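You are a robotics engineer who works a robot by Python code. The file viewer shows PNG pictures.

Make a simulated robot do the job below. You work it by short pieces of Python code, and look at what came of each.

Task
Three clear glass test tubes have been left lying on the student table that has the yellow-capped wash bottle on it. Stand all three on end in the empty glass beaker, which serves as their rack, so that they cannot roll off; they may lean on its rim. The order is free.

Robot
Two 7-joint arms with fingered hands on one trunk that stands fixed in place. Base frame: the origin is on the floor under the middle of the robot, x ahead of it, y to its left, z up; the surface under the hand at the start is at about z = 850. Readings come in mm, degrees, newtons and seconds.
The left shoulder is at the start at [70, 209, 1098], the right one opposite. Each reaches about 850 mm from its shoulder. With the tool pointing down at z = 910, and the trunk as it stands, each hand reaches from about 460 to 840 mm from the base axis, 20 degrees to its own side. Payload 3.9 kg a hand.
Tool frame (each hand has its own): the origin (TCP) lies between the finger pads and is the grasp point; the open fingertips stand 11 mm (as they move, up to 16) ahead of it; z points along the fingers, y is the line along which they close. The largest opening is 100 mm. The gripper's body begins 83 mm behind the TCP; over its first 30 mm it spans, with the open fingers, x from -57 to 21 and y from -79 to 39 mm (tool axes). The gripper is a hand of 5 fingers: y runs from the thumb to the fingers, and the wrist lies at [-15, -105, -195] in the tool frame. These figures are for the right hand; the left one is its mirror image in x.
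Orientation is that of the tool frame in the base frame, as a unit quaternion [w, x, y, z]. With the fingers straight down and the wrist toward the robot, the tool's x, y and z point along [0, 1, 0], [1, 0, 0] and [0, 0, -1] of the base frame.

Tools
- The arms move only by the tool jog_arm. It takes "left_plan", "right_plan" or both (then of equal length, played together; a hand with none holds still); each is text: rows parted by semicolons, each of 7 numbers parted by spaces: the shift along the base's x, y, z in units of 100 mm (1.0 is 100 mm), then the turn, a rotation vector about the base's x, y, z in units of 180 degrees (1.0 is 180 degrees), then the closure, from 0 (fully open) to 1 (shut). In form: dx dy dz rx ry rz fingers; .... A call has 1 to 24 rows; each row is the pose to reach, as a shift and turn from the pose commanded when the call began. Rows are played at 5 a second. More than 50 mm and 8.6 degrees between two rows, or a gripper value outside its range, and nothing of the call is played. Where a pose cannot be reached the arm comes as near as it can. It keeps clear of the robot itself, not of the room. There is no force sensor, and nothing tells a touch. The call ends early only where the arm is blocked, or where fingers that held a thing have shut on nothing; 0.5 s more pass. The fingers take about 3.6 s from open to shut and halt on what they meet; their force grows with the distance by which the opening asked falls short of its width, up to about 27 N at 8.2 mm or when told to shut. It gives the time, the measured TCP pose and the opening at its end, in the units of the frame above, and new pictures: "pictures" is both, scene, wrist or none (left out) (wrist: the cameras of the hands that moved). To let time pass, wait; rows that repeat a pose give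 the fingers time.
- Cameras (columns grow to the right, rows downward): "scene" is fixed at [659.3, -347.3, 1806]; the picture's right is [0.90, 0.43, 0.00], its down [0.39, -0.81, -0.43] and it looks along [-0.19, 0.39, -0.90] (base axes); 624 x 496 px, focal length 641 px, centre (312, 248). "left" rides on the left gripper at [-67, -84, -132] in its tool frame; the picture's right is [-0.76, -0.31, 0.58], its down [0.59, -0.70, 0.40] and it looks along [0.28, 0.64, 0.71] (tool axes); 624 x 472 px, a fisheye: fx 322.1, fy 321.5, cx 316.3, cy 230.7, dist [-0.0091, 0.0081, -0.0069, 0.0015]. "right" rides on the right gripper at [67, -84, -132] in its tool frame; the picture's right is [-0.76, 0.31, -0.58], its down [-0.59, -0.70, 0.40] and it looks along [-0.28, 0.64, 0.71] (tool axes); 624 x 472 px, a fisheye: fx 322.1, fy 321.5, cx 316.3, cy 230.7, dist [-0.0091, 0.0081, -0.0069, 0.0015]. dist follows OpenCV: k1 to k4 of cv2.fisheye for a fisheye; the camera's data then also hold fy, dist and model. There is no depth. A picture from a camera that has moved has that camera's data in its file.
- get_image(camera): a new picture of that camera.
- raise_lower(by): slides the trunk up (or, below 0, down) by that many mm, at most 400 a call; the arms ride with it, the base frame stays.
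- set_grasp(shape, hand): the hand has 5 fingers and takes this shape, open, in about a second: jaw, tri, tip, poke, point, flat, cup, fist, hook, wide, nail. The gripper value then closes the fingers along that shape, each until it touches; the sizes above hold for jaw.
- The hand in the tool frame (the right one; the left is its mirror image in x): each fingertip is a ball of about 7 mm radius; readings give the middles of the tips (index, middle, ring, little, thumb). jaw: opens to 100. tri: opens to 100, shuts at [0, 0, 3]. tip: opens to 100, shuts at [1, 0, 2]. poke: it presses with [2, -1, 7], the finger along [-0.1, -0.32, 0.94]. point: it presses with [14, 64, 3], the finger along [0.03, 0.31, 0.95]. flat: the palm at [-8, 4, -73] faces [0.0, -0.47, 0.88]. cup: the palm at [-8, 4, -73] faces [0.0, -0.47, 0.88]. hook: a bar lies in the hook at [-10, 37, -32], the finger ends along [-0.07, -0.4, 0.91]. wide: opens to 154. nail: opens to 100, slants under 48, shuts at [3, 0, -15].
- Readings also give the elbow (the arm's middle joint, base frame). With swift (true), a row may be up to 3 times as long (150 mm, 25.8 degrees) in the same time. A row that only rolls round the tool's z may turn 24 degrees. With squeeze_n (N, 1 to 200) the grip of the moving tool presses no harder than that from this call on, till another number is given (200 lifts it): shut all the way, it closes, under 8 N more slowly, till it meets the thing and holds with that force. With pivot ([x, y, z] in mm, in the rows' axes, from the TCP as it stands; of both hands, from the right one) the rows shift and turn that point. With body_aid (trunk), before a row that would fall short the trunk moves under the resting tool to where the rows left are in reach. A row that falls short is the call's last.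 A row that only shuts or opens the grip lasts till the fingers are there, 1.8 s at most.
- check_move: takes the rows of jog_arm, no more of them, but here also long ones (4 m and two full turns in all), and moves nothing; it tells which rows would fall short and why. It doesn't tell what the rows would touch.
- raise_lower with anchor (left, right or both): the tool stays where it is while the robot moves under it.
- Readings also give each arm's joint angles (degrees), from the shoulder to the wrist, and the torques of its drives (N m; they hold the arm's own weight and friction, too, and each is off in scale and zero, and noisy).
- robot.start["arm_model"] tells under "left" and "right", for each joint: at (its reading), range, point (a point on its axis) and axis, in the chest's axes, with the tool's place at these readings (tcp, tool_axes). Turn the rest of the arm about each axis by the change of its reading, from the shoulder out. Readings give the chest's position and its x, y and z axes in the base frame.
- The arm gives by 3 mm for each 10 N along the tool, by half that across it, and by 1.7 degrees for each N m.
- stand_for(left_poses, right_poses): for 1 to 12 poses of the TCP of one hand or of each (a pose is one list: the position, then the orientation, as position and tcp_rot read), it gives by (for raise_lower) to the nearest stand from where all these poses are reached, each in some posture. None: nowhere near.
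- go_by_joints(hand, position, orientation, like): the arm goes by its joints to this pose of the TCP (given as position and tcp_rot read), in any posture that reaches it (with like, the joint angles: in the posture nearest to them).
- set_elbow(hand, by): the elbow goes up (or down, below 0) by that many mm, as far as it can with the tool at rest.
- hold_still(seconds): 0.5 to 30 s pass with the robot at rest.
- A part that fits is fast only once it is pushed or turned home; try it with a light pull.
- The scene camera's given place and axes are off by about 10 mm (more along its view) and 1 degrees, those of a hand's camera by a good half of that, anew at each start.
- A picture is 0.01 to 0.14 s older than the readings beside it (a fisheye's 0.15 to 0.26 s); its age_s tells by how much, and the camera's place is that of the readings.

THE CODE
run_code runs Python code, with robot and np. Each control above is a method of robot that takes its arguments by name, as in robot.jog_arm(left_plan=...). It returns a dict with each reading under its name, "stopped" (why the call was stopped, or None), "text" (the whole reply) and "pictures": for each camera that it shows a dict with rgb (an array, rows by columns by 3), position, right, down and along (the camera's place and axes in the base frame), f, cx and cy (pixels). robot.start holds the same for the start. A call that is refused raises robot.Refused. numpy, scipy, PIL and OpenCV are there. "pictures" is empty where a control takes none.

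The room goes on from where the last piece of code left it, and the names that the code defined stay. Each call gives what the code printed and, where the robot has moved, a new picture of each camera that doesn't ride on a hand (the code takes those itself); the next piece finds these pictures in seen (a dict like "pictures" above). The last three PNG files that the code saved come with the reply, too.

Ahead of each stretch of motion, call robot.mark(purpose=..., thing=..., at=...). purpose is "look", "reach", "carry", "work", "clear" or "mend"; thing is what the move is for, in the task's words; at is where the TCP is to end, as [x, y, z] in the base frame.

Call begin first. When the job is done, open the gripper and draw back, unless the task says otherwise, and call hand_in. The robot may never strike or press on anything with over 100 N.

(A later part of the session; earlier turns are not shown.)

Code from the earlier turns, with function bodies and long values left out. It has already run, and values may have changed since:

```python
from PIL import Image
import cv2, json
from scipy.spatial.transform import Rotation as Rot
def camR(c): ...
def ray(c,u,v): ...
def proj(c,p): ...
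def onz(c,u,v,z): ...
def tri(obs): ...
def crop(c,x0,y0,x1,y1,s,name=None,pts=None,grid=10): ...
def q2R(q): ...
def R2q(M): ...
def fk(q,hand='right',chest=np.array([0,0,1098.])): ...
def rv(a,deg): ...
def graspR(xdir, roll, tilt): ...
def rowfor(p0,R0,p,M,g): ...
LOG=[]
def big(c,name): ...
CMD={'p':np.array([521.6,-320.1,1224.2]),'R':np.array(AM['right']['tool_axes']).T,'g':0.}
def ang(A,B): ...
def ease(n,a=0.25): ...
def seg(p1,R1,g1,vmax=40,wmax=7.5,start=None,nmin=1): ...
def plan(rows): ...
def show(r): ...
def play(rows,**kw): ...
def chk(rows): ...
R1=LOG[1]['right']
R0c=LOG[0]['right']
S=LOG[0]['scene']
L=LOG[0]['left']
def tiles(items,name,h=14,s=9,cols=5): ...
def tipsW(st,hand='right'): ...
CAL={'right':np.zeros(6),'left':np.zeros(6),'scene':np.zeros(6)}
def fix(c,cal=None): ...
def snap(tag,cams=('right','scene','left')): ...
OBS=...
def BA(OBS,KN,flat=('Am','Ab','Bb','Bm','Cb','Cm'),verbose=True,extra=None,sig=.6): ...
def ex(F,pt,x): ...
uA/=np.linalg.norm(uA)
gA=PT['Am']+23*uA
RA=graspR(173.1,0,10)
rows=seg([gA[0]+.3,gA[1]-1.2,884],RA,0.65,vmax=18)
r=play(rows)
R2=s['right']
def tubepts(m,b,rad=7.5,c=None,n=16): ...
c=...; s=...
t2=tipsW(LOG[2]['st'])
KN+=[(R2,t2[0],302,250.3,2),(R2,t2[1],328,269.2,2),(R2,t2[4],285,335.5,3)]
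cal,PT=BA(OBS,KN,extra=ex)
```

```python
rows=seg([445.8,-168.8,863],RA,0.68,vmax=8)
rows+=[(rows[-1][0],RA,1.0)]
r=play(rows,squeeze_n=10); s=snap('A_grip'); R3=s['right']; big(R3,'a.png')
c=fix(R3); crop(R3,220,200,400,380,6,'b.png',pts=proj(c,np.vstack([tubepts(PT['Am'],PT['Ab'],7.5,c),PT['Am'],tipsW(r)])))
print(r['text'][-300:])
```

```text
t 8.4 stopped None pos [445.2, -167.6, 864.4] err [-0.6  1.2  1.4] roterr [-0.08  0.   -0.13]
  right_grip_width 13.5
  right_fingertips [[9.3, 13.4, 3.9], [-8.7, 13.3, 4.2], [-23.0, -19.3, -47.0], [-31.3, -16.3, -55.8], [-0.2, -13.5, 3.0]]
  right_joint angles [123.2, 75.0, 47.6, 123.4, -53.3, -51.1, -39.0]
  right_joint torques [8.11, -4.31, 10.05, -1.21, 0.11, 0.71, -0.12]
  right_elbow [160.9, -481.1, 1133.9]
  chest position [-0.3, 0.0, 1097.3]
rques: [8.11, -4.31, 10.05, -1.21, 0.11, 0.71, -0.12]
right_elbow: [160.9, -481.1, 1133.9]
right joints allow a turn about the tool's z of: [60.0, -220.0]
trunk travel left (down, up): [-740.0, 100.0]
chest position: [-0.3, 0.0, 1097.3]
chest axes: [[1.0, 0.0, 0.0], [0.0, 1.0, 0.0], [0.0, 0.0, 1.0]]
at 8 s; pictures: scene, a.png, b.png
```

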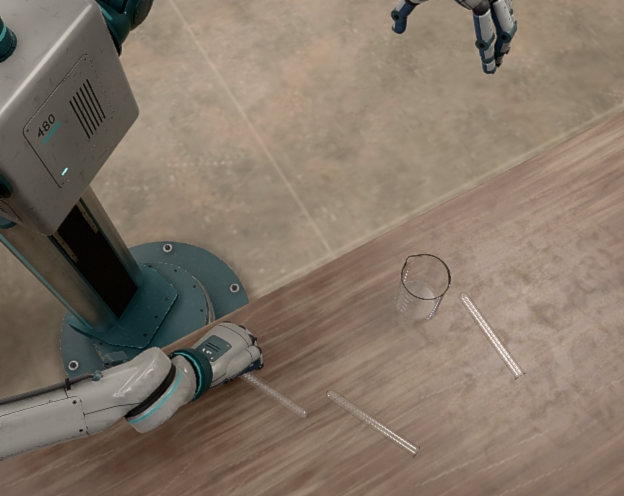

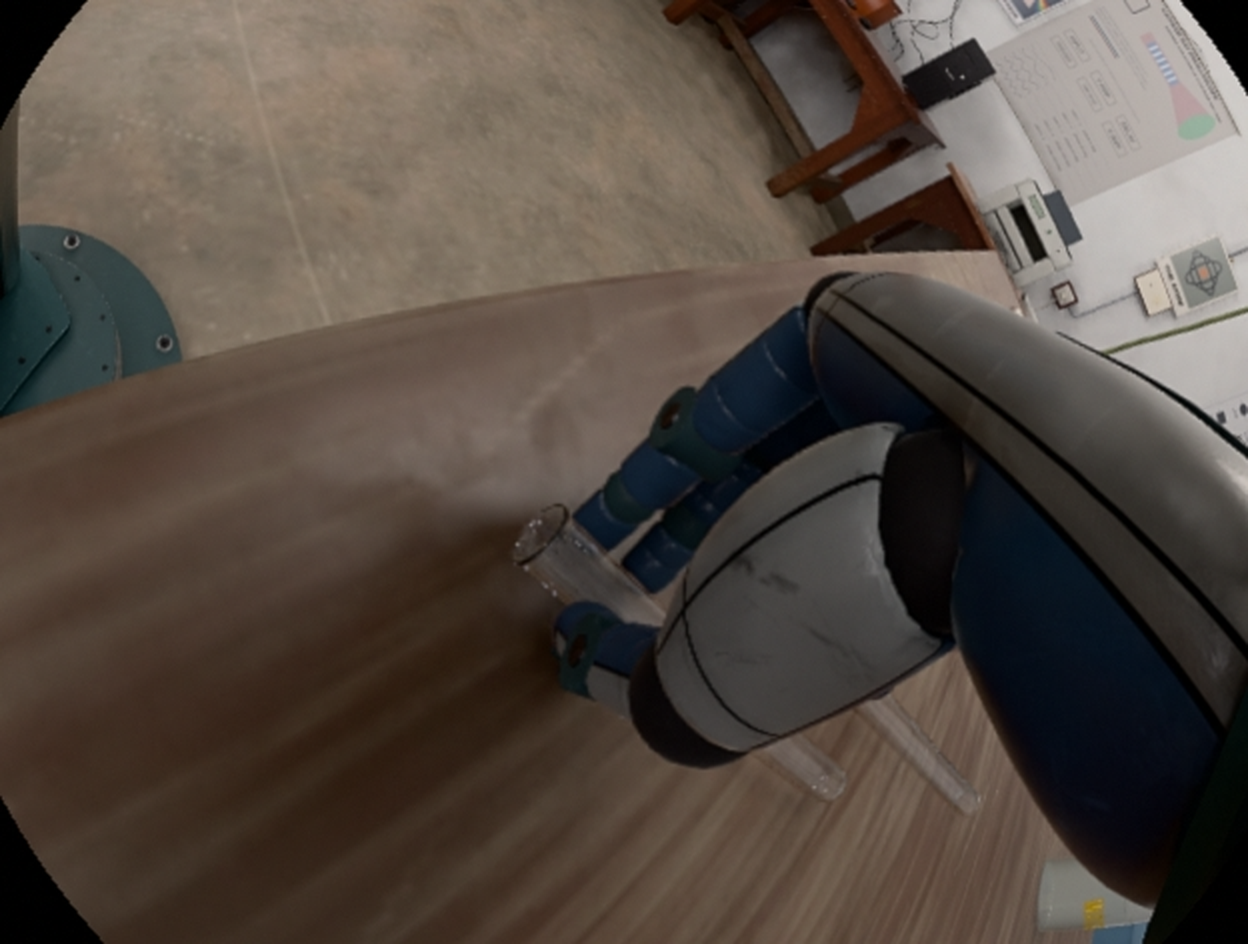

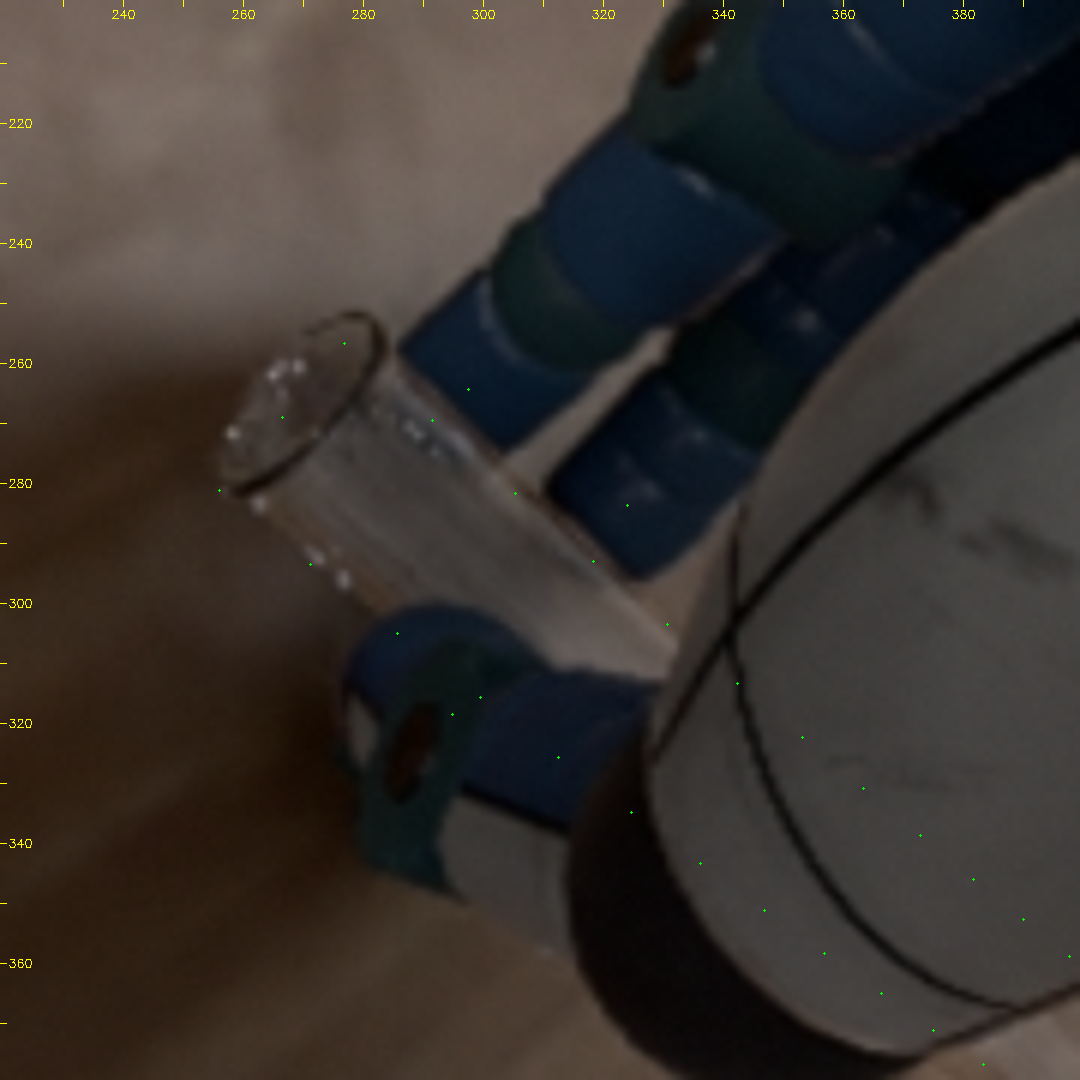

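```python
robot.mark(purpose='carry',thing='first test tube, to the beaker',at=[667,70,968])
pg=CMD['p'].copy()
rows=[(pg+[0,0,h],RA,1.) for h in (4,11,20,30)]
r=play(rows); s=snap('A_lift'); R4=s['right']; big(R4,'a.png')
def circ(c,r,n=48): t=np.linspace(0,2*np.pi,n,endpoint=False); return np.array(c)+r*np.c_[np.cos(t),np.sin(t),0*t]
from scipy.ndimage import map_coordinates
def rimpts(c,cen):
    g=c['rgb'].astype(float).mean(2); f=fix(c); out=[]
    rs=np.arange(29,44,.2)
    for a in range(0,360,15):
        p=cen+rs[:,None]*np.array([np.cos(np.radians(a)),np.sin(np.radians(a)),0]); uv=proj(f,p)
        v=map_coordinates(g,[uv[:,1],uv[:,0]],order=3,mode='nearest'); out.append(rs[v.argmin()])
    return np.array(out)
for c in (S,L,R0c): print(rimpts(c,PT['rim']).round(1))
print([np.linalg.norm((onz(fix(R0c),u,v,851)-PT['base'])[:2]).round(1) for u,v in [(12.5,170),(45.5,166),(32,152.3),(26,184.3)]])
tiles([('m',R3,269.5,266.8),('m',R4,269.5,266.8),('b',R3,412,388),('b',R4,412,388),('bS',s['scene'],303,406)],'b.png',h=22,s=6)
```

```text
t 9.7 stopped None pos [444.9, -168.3, 893.5] err [-0.9  0.5  0.5] roterr [-0.08  0.   -0.13]
  right_grip_width 13.6
  right_fingertips [[8.4, 13.3, 3.1], [-8.7, 13.3, 4.2], [-23.3, -18.9, -54.8], [-31.6, -17.8, -62.2], [-0.2, -13.5, 3.0]]
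  right_joint angles [127.2, 76.0, 48.8, 124.0, -49.9, -56.1, -36.1]
  right_joint torques [8.34, -5.08, 10.26, -2.02, 0.21, 0.66, -0.09]
  right_elbow [154.7, -480.9, 1138.3]
  chest position [-0.3, 0.0, 1097.3]
[34.4 34.  33.8 34.6 34.8 35.2 35.4 35.2 35.  35.4 38.  34.8 33.6 33.8 34.4 34.  33.6 34.  34.2 34.2 34.2 34.4 34.8 34.2]
[33.6 33.6 33.6 33.2 33.4 33.8 34.  34.  34.6 34.8 37.  35.8 34.8 34.6 35.  34.  33.8 33.4 33.  33.6 33.4 34.2 34.4 34. ]
[35.4 36.4 36.2 37.2 36.6 36.2 35.8 35.4 34.4 34.  36.8 34.4 34.  33.6 33.6 33.8 33.4 33.4 34.  34.4 35.2 34.2 34.6 34.8]
[np.float64(31.6), np.float64(32.7), np.float64(32.9), np.float64(31.9)]
at 10 s; pictures: scene, a.png, b.png
```

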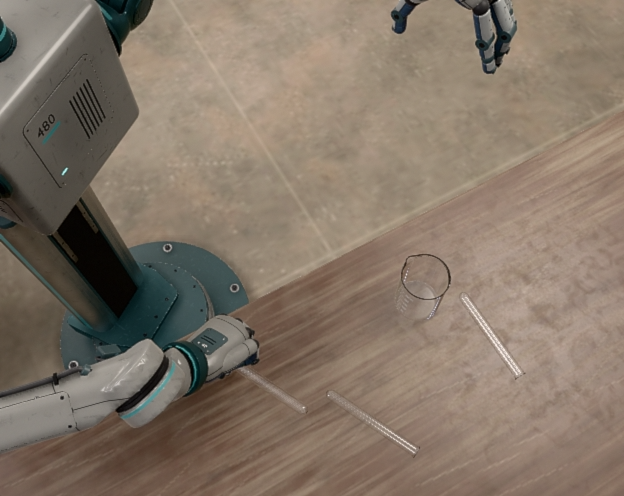

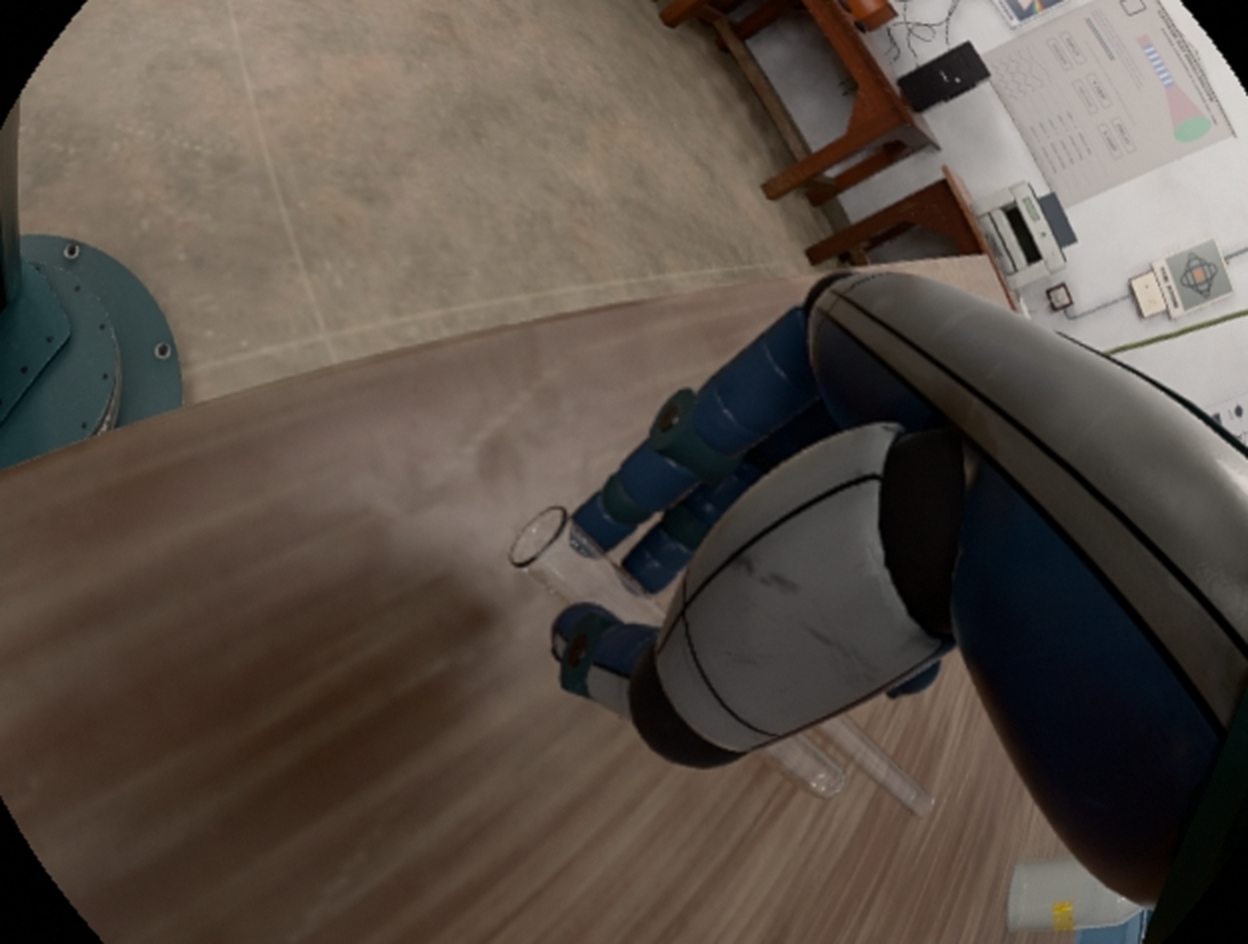

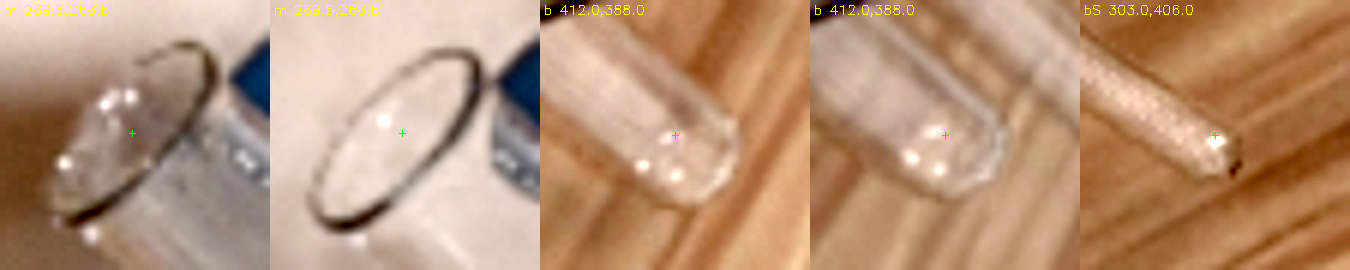

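```python
bw,res=tri([(fix(R4),412.3,388.2),(fix(s['scene']),302.7,408.7)]);print(bw,res)
def on_ray_at(c,u,v,p,dist):
    o,d=ray(c,u,v); b=d@(p-o); disc=b*b-((p-o)@(p-o)-dist**2); return o+d*(b-np.sqrt(disc))
mw=on_ray_at(fix(R4),268.3,267.8,bw,142.5); print(mw)
bt=(bw-CMD['p'])@CMD['R']; mt=(mw-CMD['p'])@CMD['R']; print('tool: bottom centre',bt,'mouth',mt)
BK=np.r_[PT['rim'][:2],0]; ZR=944.5
def hd(a): return np.array([np.cos(np.radians(a)),np.sin(np.radians(a)),0])
def inspose(bt,mt,b,u,psi):
    ut=(mt-bt)/np.linalg.norm(mt-bt); zt=np.array([0,0,1.])-ut[2]*ut; zt/=np.linalg.norm(zt)
    A=np.c_[ut,zt,np.cross(ut,zt)]; up=np.array([0,0,1.]); B=np.c_[up,hd(psi),np.cross(up,hd(psi))]
    u=np.array(u,float)/np.linalg.norm(u); ax=np.cross(up,u); n=np.linalg.norm(ax)
    M=(Rot.from_rotvec(ax/n*np.arctan2(n,u[2])).as_matrix() if n>1e-6 else np.eye(3))@B@A.T
    return np.array(b)-M@bt,M
def lean(lam,th): return hd(lam)*np.sin(np.radians(th))+[0,0,np.cos(np.radians(th))]
def chain(*ps):
    out=[]
    for a,b in zip(ps[:-1],ps[1:]): out+=list(np.linspace(a,b,8))
    return out
def handmodel(o=0):
    return {'index':np.array(chain((9,13.5+o,4,7),(9.5,24+o,-7,8),(10.5,34+o*.7,-27,9),(12,32,-60,12))),
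    'middle':np.array(chain((-9,13.5+o,4,7),(-9,25+o,-7,8),(-8,38+o*.7,-25,9),(-8,34,-60,12))),
    'ring':np.array(chain((-27,32,-60,11),(-26,14,-27,9),(-24,-10,-36,8),(-23,-19,-52,7))),
    'little':np.array(chain((-45,25,-65,12),(-40,10,-37,9),(-35,-9,-46,8),(-31,-17,-60,7))),
    'thumb':np.array(chain((0,-13.5-o,3,8),(0,-30-o,-12,10),(3,-40-o*.5,-45,14),(3,-30,-85,20))),
    'palm':np.array(chain((8,28,-65,14),(0,-45,-120,22))+chain((-42,22,-70,14),(-35,-45,-120,22))+chain((-15,-72,-151,42),(-15,-105,-195,48))),
    'cam':np.array(chain((63,-80,-124,20),(70,-92,-142,20)))}
def segdist(P,a,b):
    u=b-a; t=np.clip((P-a)@u/(u@u),0,1); return np.linalg.norm(P-a-t[:,None]*u,axis=1)
def clear(p,M,tubes=(),o=0):
    out={}
    for k,h in handmodel(o).items():
        W=p+h[:,:3]@M.T; rr=np.hypot(*(W-BK)[:,:2].T)
        d=[(np.hypot(rr-34.3,np.maximum(0,W[:,2]-ZR))-h[:,3]-1).min(),(W[:,2]-h[:,3]-850.5).min()]+[(segdist(W,a,b)-h[:,3]-8).min() for a,b in tubes]
        out[k]=[int(round(x)) for x in d]
    return out
lam=50
for psi in (40,60,80):
    p,M=inspose(bt,mt,BK-20*hd(lam)+[0,0,861],lean(lam,25),psi)
    print(psi,p,'turn',ang(M,CMD['R']),'wrist',p+M@[-15,-105,-195],clear(p,M,o=5)); chk([(p,M,1)])
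# thumb-down holds for the other two
for tl,sg in ((4,24),(10,36)):
    ut=np.array([np.cos(np.radians(tl)),0,-np.sin(np.radians(tl))]); b2=np.array([0,0,4.])+ut*(142.5-sg); m2=np.array([0,0,4.])-ut*sg
    for psi in (0,25,50):
        p,M=inspose(b2,m2,BK-12*hd(lam)+18*hd(lam-90)+[0,0,861],lean(lam,12),psi)
        print(tl,psi,p,'wrist',p+M@[-15,-105,-195],clear(p,M,[(BK-24*hd(lam)+[0,0,860],BK-24*hd(lam)+[0,0,860]+142*lean(lam,30))],o=5)); chk([(np.array([650,-150,1000.]),graspR(171,0,4),1),(p+[0,0,100],M,1),(p,M,1)])
```

```text
[ 564.53 -184.05  887.41] [0.3, 0.3]
[ 423.76 -161.92  886.77]
tool: bottom centre [-116.91   -0.87   26.29] mouth [23.45  4.18  2.19]
40 [660.78  69.51 971.73] turn 136.11801449341866 wrist [ 458.45   41.1  1058.51] {'index': [26, 121], 'middle': [13, 107], 'ring': [19, 108], 'little': [7, 101], 'thumb': [15, 110], 'palm': [27, 115], 'cam': [138, 215]}
60 [661.74  67.33 972.22] turn 125.91104508946212 wrist [ 490.26  -29.86 1074.32] {'index': [24, 119], 'middle': [10, 104], 'ring': [15, 106], 'little': [6, 100], 'thumb': [18, 113], 'palm': [27, 112], 'cam': [140, 227]}
80 [663.37  65.54 972.38] turn 117.0807949892088 wrist [ 543.91  -88.15 1079.06] {'index': [23, 117], 'middle': [7, 102], 'ring': [8, 102], 'little': [2, 97], 'thumb': [22, 116], 'palm': [28, 105], 'cam': [142, 233]}
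4 0 [665.58  45.21 977.17] wrist [ 473.09  -56.12 1021.36] {'index': [8, 102, -6], 'middle': [26, 121, 0], 'ring': [47, 141, 30], 'little': [62, 157, 45], 'thumb': [27, 114, 34], 'palm': [16, 105, 46], 'cam': [87, 62, 112]}
4 25 [665.97  43.54 977.39] wrist [ 536.39 -130.34 1024.8 ] {'index': [12, 107, 1], 'middle': [30, 125, 8], 'ring': [51, 146, 40], 'little': [65, 159, 55], 'thumb': [25, 117, 33], 'palm': [21, 110, 57], 'cam': [94, 63, 120]}
4 50 [667.03  42.18 977.47] wrist [ 624.68 -171.64 1019.46] {'index': [16, 110, 8], 'middle': [35, 128, 15], 'ring': [53, 147, 48], 'little': [65, 159, 63], 'thumb': [24, 116, 30], 'palm': [26, 114, 66], 'cam': [102, 57, 128]}
10 0 [663.97  43.24 965.02] wrist [469.67 -61.36 989.08] {'index': [-8, 83, -11], 'middle': [11, 103, -3], 'ring': [30, 123, 27], 'little': [45, 139, 43], 'thumb': [13, 93, 31], 'palm': [5, 86, 41], 'cam': [86, 35, 100]}
10 25 [664.36  41.59 965.24] wrist [ 532.88 -135.18  992.47] {'index': [-4, 89, -3], 'middle': [15, 109, 5], 'ring': [35, 129, 38], 'little': [48, 141, 54], 'thumb': [13, 96, 30], 'palm': [8, 91, 50], 'cam': [93, 35, 108]}
10 50 [665.4   40.24 965.31] wrist [ 620.9  -176.14  987.11] {'index': [0, 93, 4], 'middle': [19, 113, 12], 'ring': [37, 132, 46], 'little': [50, 141, 61], 'thumb': [12, 95, 28], 'palm': [15, 89, 59], 'cam': [100, 30, 117]}
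at 10 s; pictures: scene
```

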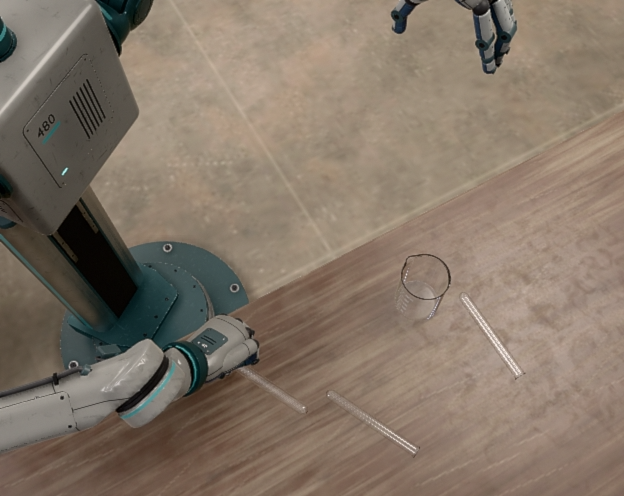

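```python
def bez(ctrl,R1,g1,vmax=40,wmax=7.8,start=None,rs=lambda t:t,gs=lambda t:t,nmin=2):
    p0,R0,g0=start if start else (CMD['p'],CMD['R'],CMD['g'])
    C=np.array([p0]+[np.array(c,float) for c in ctrl]); w=Rot.from_matrix(R1@R0.T).as_rotvec()
    def B(t):
        Q=C.copy()
        while len(Q)>1: Q=Q[:-1]*(1-t)+Q[1:]*t
        return Q[0]
    for n in range(nmin,80):
        rows=[(B(t),Rot.from_rotvec(w*rs(t)).as_matrix()@R0,g0+(g1-g0)*gs(t)) for t in ease(n,.2)]
        al=[(p0,R0,g0)]+rows
        if all(np.linalg.norm(a[0]-b[0])<=vmax and ang(a[1],b[1])<=wmax for a,b in zip(al[:-1],al[1:])): return rows
lam=50;psi=55
p1,M1=inspose(bt,mt,BK+2*hd(lam)+[0,0,968],lean(lam,15),psi)
rows=bez([CMD['p']+[0,0,130],p1+[-25,-30,45],p1],M1,1.)
print(len(rows))
for p,M,g in rows:
    b=p+M@bt; print(p.round(0),b.round(0),round(np.hypot(np.hypot(*(b-BK)[:2])-34.3,max(0,b[2]-ZR))-8.5))
print(chk(rows))
```

```text
19
[ 446. -168.  902.] [ 564. -188.  894.] 207
[ 448. -167.  916.] [ 564. -193.  905.] 212
[ 453. -161.  937.] [ 566. -197.  919.] 215
[ 461. -152.  958.] [ 569. -197.  933.] 214
[ 473. -140.  979.] [ 574. -193.  945.] 208
[ 486. -125.  998.] [ 581. -185.  956.] 199
[ 501. -108. 1016.] [ 588. -174.  966.] 187
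[ 518.  -90. 1033.] [ 596. -159.  974.] 172
[ 536.  -71. 1048.] [ 604. -142.  980.] 155
[ 554.  -51. 1061.] [ 613. -123.  985.] 136
[ 572.  -31. 1073.] [ 621. -101.  989.] 116
[ 590.  -12. 1082.] [628. -79. 990.] 96
[ 607.    7. 1089.] [635. -56. 991.] 75
[ 623.   24. 1094.] [641. -33. 990.] 56
[ 636.   40. 1096.] [646. -10. 987.] 39
[ 648.   53. 1095.] [649.  12. 982.] 29
[ 656.   62. 1092.] [650.  30. 976.] 28
[ 661.   67. 1088.] [650.  42. 971.] 31
[ 663.   69. 1085.] [649.  49. 968.] 31
True
at 10 s; pictures: scene
```

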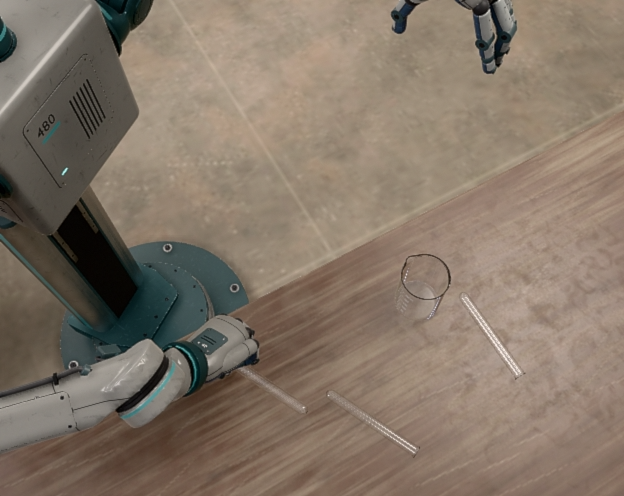

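```python
r=play(rows); s=snap('A_over'); big(s['right'],'a.png')
def overlay(s,cam,name,tubes,box=None,sc=5,extra=None):
    c=fix(s[cam]); pts=[circ(BK+[0,0,PT['rim'][2]],34.3,24),circ(BK+[0,0,851],32.5,12)]+[tubepts(m,b,7.5,c,8) for b,m in tubes]+[np.array([b,m]) for b,m in tubes]
    if extra is not None: pts.append(extra)
    uv=proj(c,np.vstack(pts))
    if box is None: box=[int(max(0,uv[:,0].min()-25)),int(max(0,uv[:,1].min()-25)),int(min(624,uv[:,0].max()+25)),int(min(c['rgb'].shape[0],uv[:,1].max()+25))]
    return crop(s[cam],*box,sc,name,pts=uv)
def held(): return (CMD['p']+CMD['R']@bt,CMD['p']+CMD['R']@mt)
overlay(s,'left','b.png',[held()],sc=6);overlay(s,'right','c.png',[held()]);
```

```text
t 14.5 stopped None pos [663.2, 69.3, 1085.1] err [ 0.47 -0.1  -0.11] roterr [-0.06 -0.2  -0.02]
  right_grip_width 12.8
  right_fingertips [[8.1, 13.2, 2.7], [-8.7, 13.3, 4.2], [-23.3, -18.9, -54.8], [-31.6, -17.8, -62.2], [-1.2, -12.7, 3.2]]
  right_joint angles [151.4, -5.3, 26.5, 100.6, 23.9, 27.6, 33.7]
  right_joint torques [11.66, 3.79, 2.83, -7.76, -0.4, 0.88, -0.21]
  right_elbow [228.9, -168.4, 1337.5]
  chest position [-0.4, 1.4, 1097.6]
at 15 s; pictures: scene, a.png, b.png, c.png
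```

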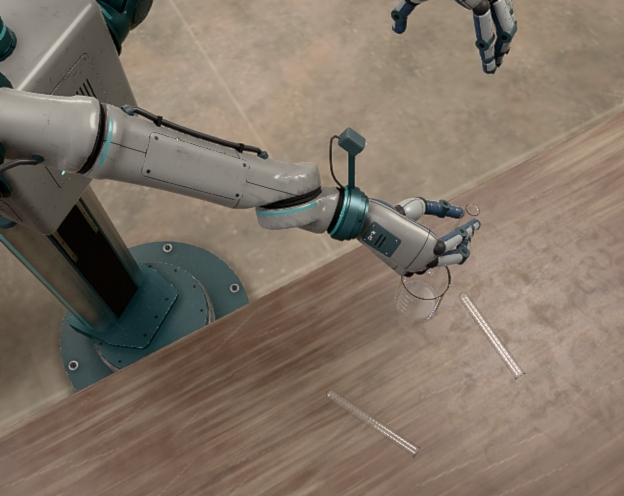

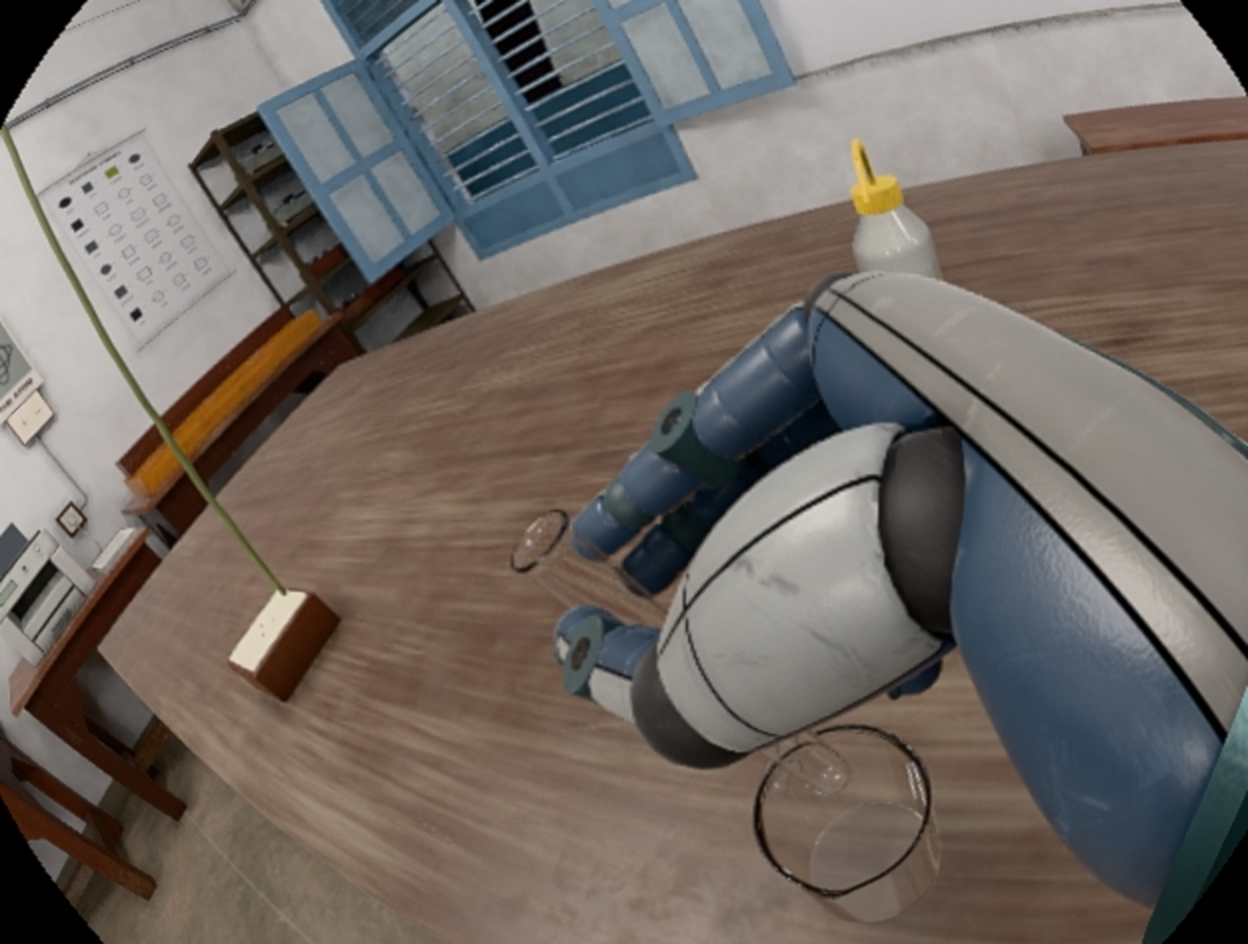

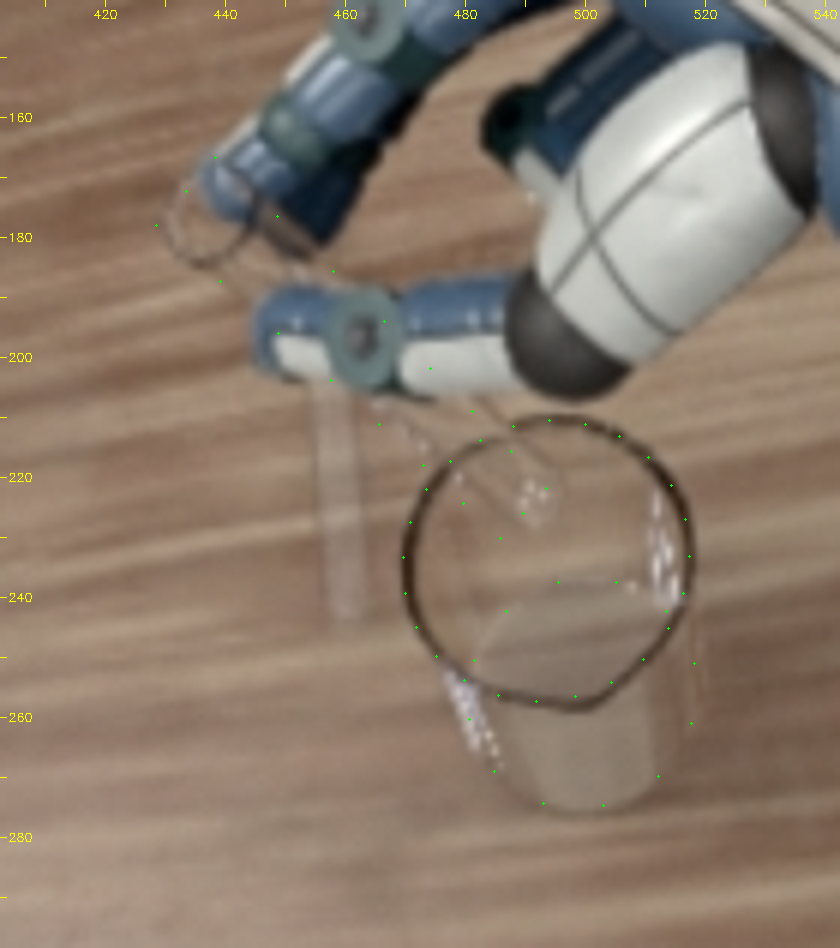

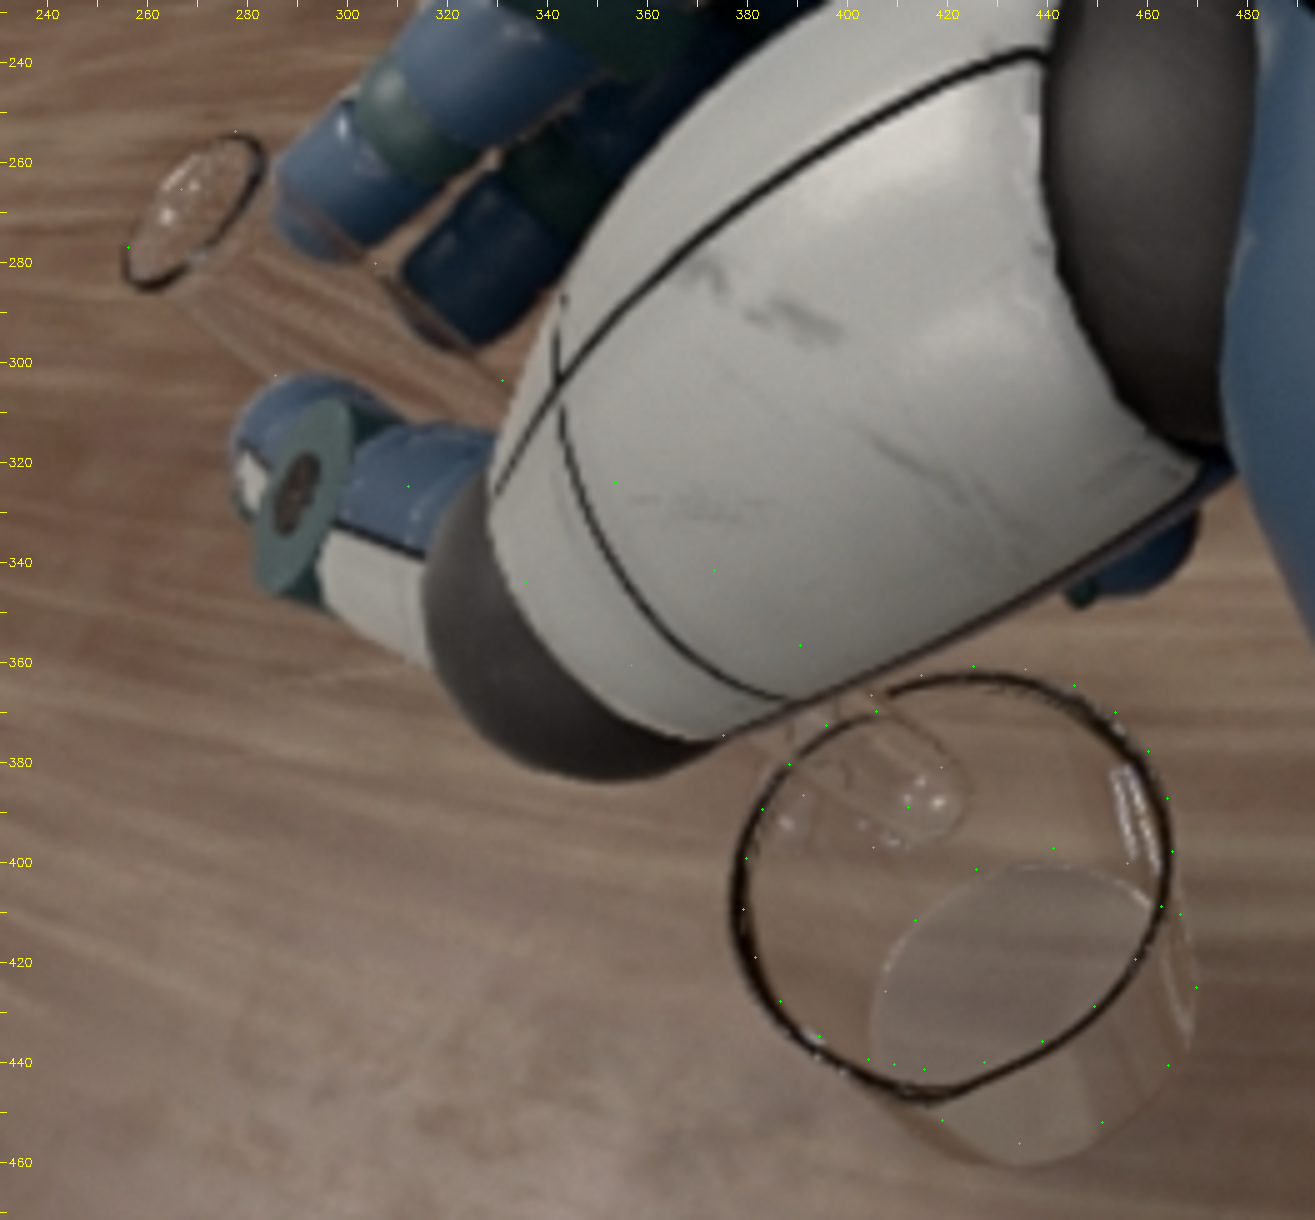

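```python
def insert_rows(b0,u0,b1,u1,psi,ts=(.05,.15,.29,.44,.59,.73,.84,.92,.97,1.)):
    return [(*inspose(bt,mt,b0+(b1-b0)*t,u0+(u1-u0)*t,psi),1.) for t in ts]
def tube_clear(p,M,tubes=()):
    b=p+M@bt;m=p+M@mt;Q=np.linspace(b,m,60); rr=np.hypot(*(Q-BK)[:,:2].T)
    return [round((np.hypot(33.5-rr,np.maximum(0,Q[:,2]-ZR))-8.5).min(),1)]+[round(segdist(Q,a,c).min()-15,1) for a,c in tubes]
rows=insert_rows(BK+2*hd(lam)+[0,0,968],lean(lam,15),BK-19*hd(lam)+[0,0,861],lean(lam,25),psi)
for p,M,g in rows: print(p.round(0),tube_clear(p,M),min(min(v) for v in clear(p,M).values()))
if chk(rows):
    r=play(rows); s=snap('A_in'); big(s['right'],'a.png'); overlay(s,'left','b.png',[held()],sc=7);overlay(s,'scene','c.png',[held()],sc=7);
```

```text
[ 663.   69. 1080.] [np.float64(28.8)] 105
[ 663.   69. 1068.] [np.float64(24.7)] 95
[ 663.   69. 1053.] [np.float64(20.9)] 80
[ 663.   69. 1036.] [np.float64(17.8)] 65
[ 662.   69. 1019.] [np.float64(14.6)] 49
[ 662.   69. 1003.] [np.float64(11.7)] 35
[662.  69. 990.] [np.float64(9.4)] 23
[662.  69. 981.] [np.float64(7.1)] 15
[662.  69. 976.] [np.float64(5.1)] 10
[662.  69. 972.] [np.float64(3.8)] 7
t 16.9 stopped None pos [662.3, 70.5, 970.8] err [ 0.23  1.88 -1.33] roterr [0.2  0.1  0.12]
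  right_grip_width 12.8
  right_fingertips [[8.1, 13.2, 2.7], [-8.7, 13.3, 4.2], [-23.3, -18.9, -54.8], [-31.6, -17.8, -62.2], [-1.2, -12.7, 3.2]]
  right_joint angles [141.4, -11.7, 23.1, 98.0, 25.1, 28.3, 31.0]
  right_joint torques [12.81, 3.73, 2.08, -7.03, -0.4, 0.67, -0.23]
  right_elbow [265.5, -139.4, 1299.7]
  chest position [-0.5, 1.2, 1097.5]
at 17 s; pictures: scene, a.png, b.png, c.png
```

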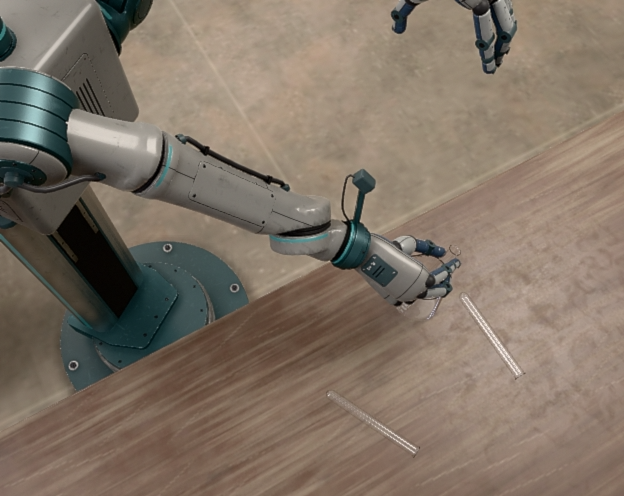

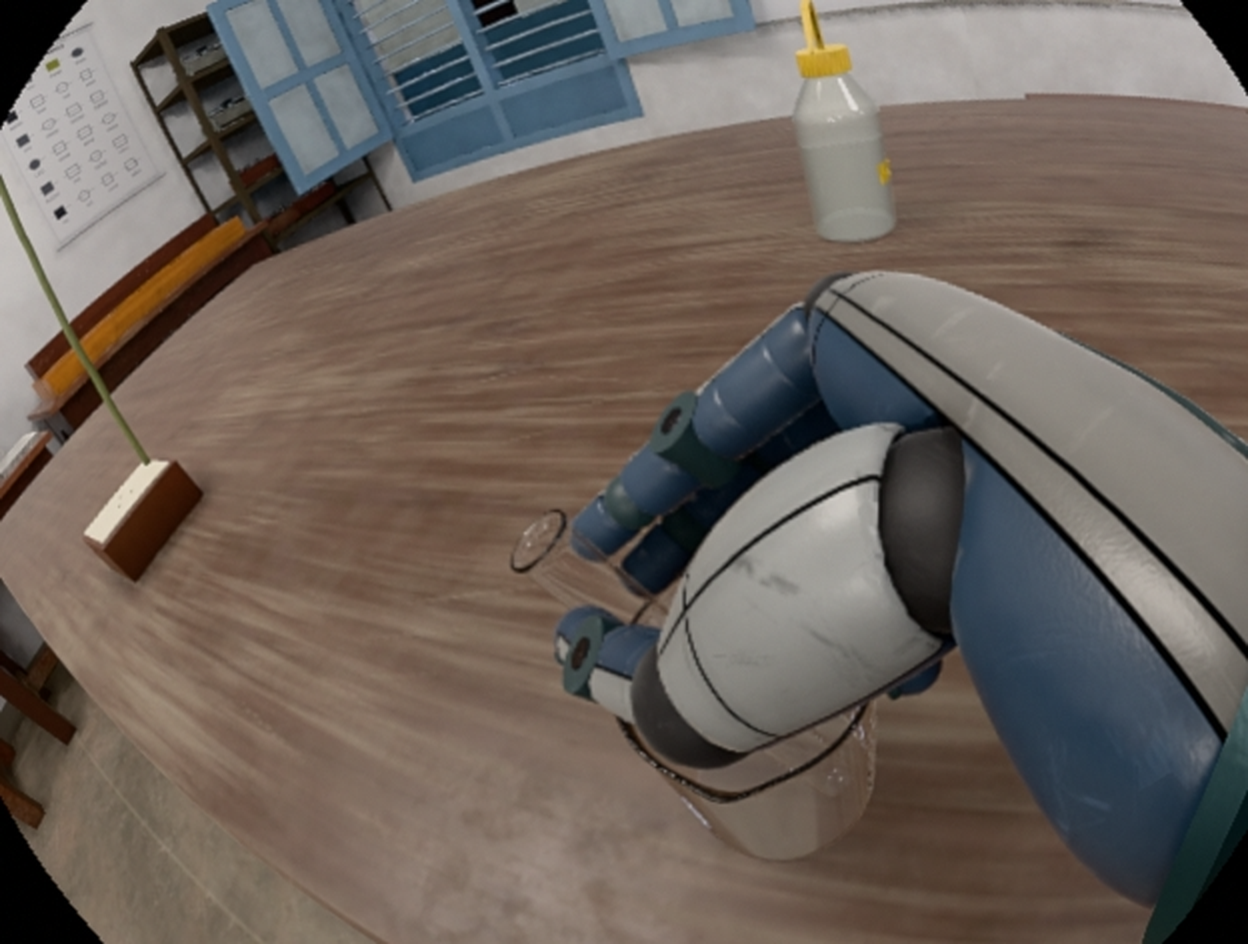

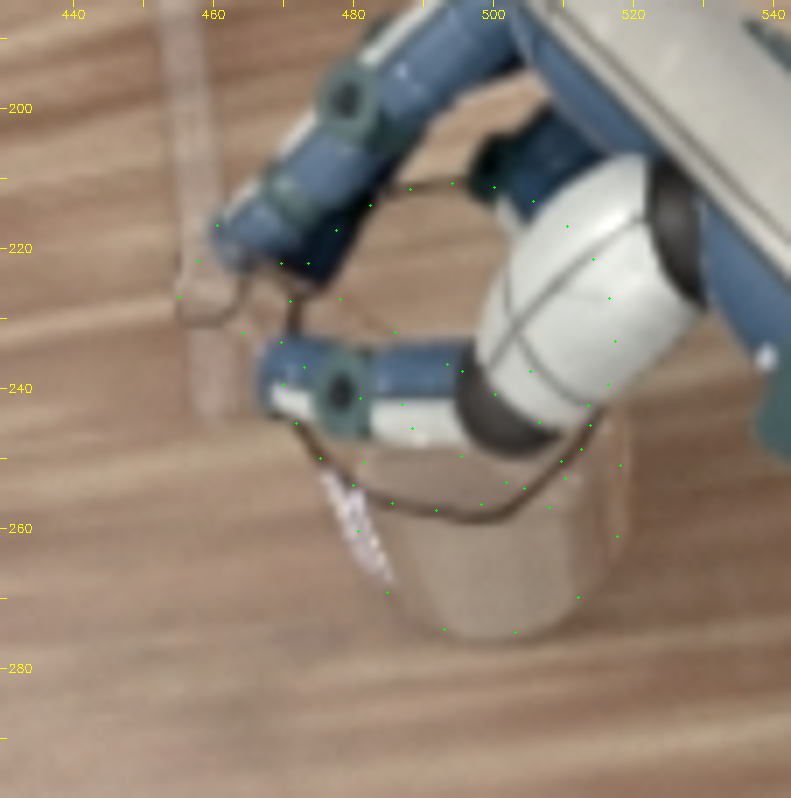

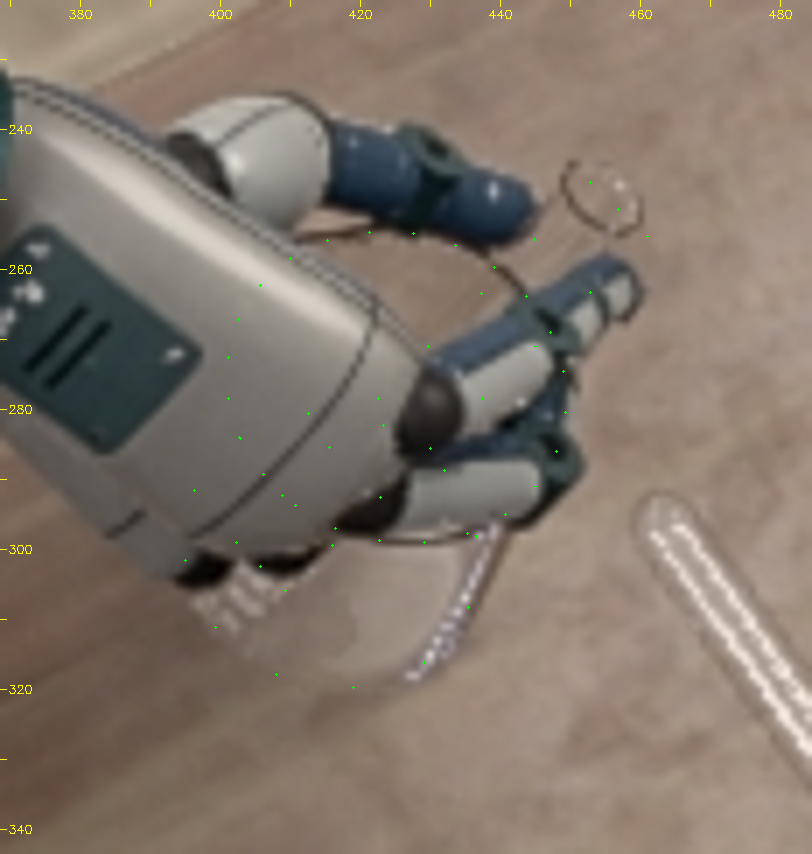

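```python
ims=[]
for s_ in (LOG[0],LOG[-2],LOG[-1]):
    st=s_['st'];p=np.array(st['right_position']);M=q2R(st['right_tcp_rot']);c=fix(s_['scene'])
    u0,v0=proj(c,p+M@[20,-70,-110])[0].astype(int); x0=max(0,u0-110);y0=min(v0-110,496-220)
    a=crop(s_['scene'],x0,y0,x0+220,y0+220,4)
    for k,h in handmodel().items():
        for q in h[::7]:
            w=p+M@q[:3];u,v=proj(c,w)[0]; rad=q[3]*641/((w-c['position'])@c['along'])
            cv2.circle(a,(int((u-x0+.5)*4),int((v-y0+.5)*4)),int(rad*4),(0,255,0),1)
    u,v=proj(c,fix(s_['right'])['position'])[0];cv2.circle(a,(int((u-x0+.5)*4),int((v-y0+.5)*4)),3,(255,0,0),-1)
    ims.append(a)
Image.fromarray(np.hstack([ims[0],ims[2]])).save('a.png'); big(LOG[-1]['left'],'b.png')
uC=PT['Cb']-PT['Cm'];uC/=np.linalg.norm(uC)
tA=(BK-24*hd(lam)+[0,0,860],BK-24*hd(lam)+[0,0,860]+142*lean(lam,30))
from scipy.optimize import brentq
for sg in (25,35):
  for tl in (-5,0,5,10):
    for de in (0,10,20,30):
        p=PT['Cm']+sg*uC+[0,0,6]
        f=lambda ro: np.linalg.norm(p+graspR(143.9-de,ro,tl)@[-15,-105,-195]-[69.5,-208.7,1097.5])-624
        try: ro=brentq(f,0,50)
        except: continue
        cl=clear(p,graspR(143.9-de,ro,tl),[tA]); print(sg,tl,de,'roll',round(ro,1),cl['cam'],cl['palm'])
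```

```text
25 -5 20 roll 25.4 [13, 77, 51] [73, 70, 105]
25 -5 30 roll 17.6 [3, 93, 32] [58, 70, 92]
25 0 10 roll 35.2 [32, 50, 60] [79, 54, 108]
25 0 20 roll 20.8 [2, 82, 40] [63, 71, 97]
25 0 30 roll 15.9 [-2, 92, 20] [49, 71, 81]
25 5 10 roll 25.0 [15, 68, 50] [69, 70, 100]
25 5 20 roll 17.5 [-7, 83, 29] [53, 70, 87]
25 5 30 roll 14.6 [-6, 89, 8] [40, 70, 69]
25 10 10 roll 19.4 [1, 73, 39] [59, 69, 90]
25 10 20 roll 15.0 [-14, 81, 17] [44, 68, 74]
25 10 30 roll 13.8 [-11, 83, -4] [32, 68, 56]
35 -5 20 roll 21.2 [6, 86, 45] [66, 70, 97]
35 -5 30 roll 14.8 [4, 99, 25] [53, 70, 85]
35 0 10 roll 27.3 [19, 68, 55] [69, 71, 99]
35 0 20 roll 17.4 [-2, 89, 33] [57, 71, 88]
35 0 30 roll 13.3 [2, 97, 14] [45, 70, 74]
35 5 10 roll 20.6 [5, 77, 44] [60, 70, 90]
35 5 20 roll 14.6 [-6, 89, 22] [48, 69, 78]
35 5 30 roll 12.2 [-1, 93, 2] [37, 69, 62]
35 10 0 roll 25.9 [24, 60, 56] [64, 69, 92]
35 10 10 roll 15.9 [-7, 79, 32] [52, 68, 81]
35 10 20 roll 12.4 [-7, 86, 10] [40, 68, 66]
35 10 30 roll 11.5 [-5, 87, -10] [29, 67, 49]
at 17 s; pictures: a.png, b.png
```

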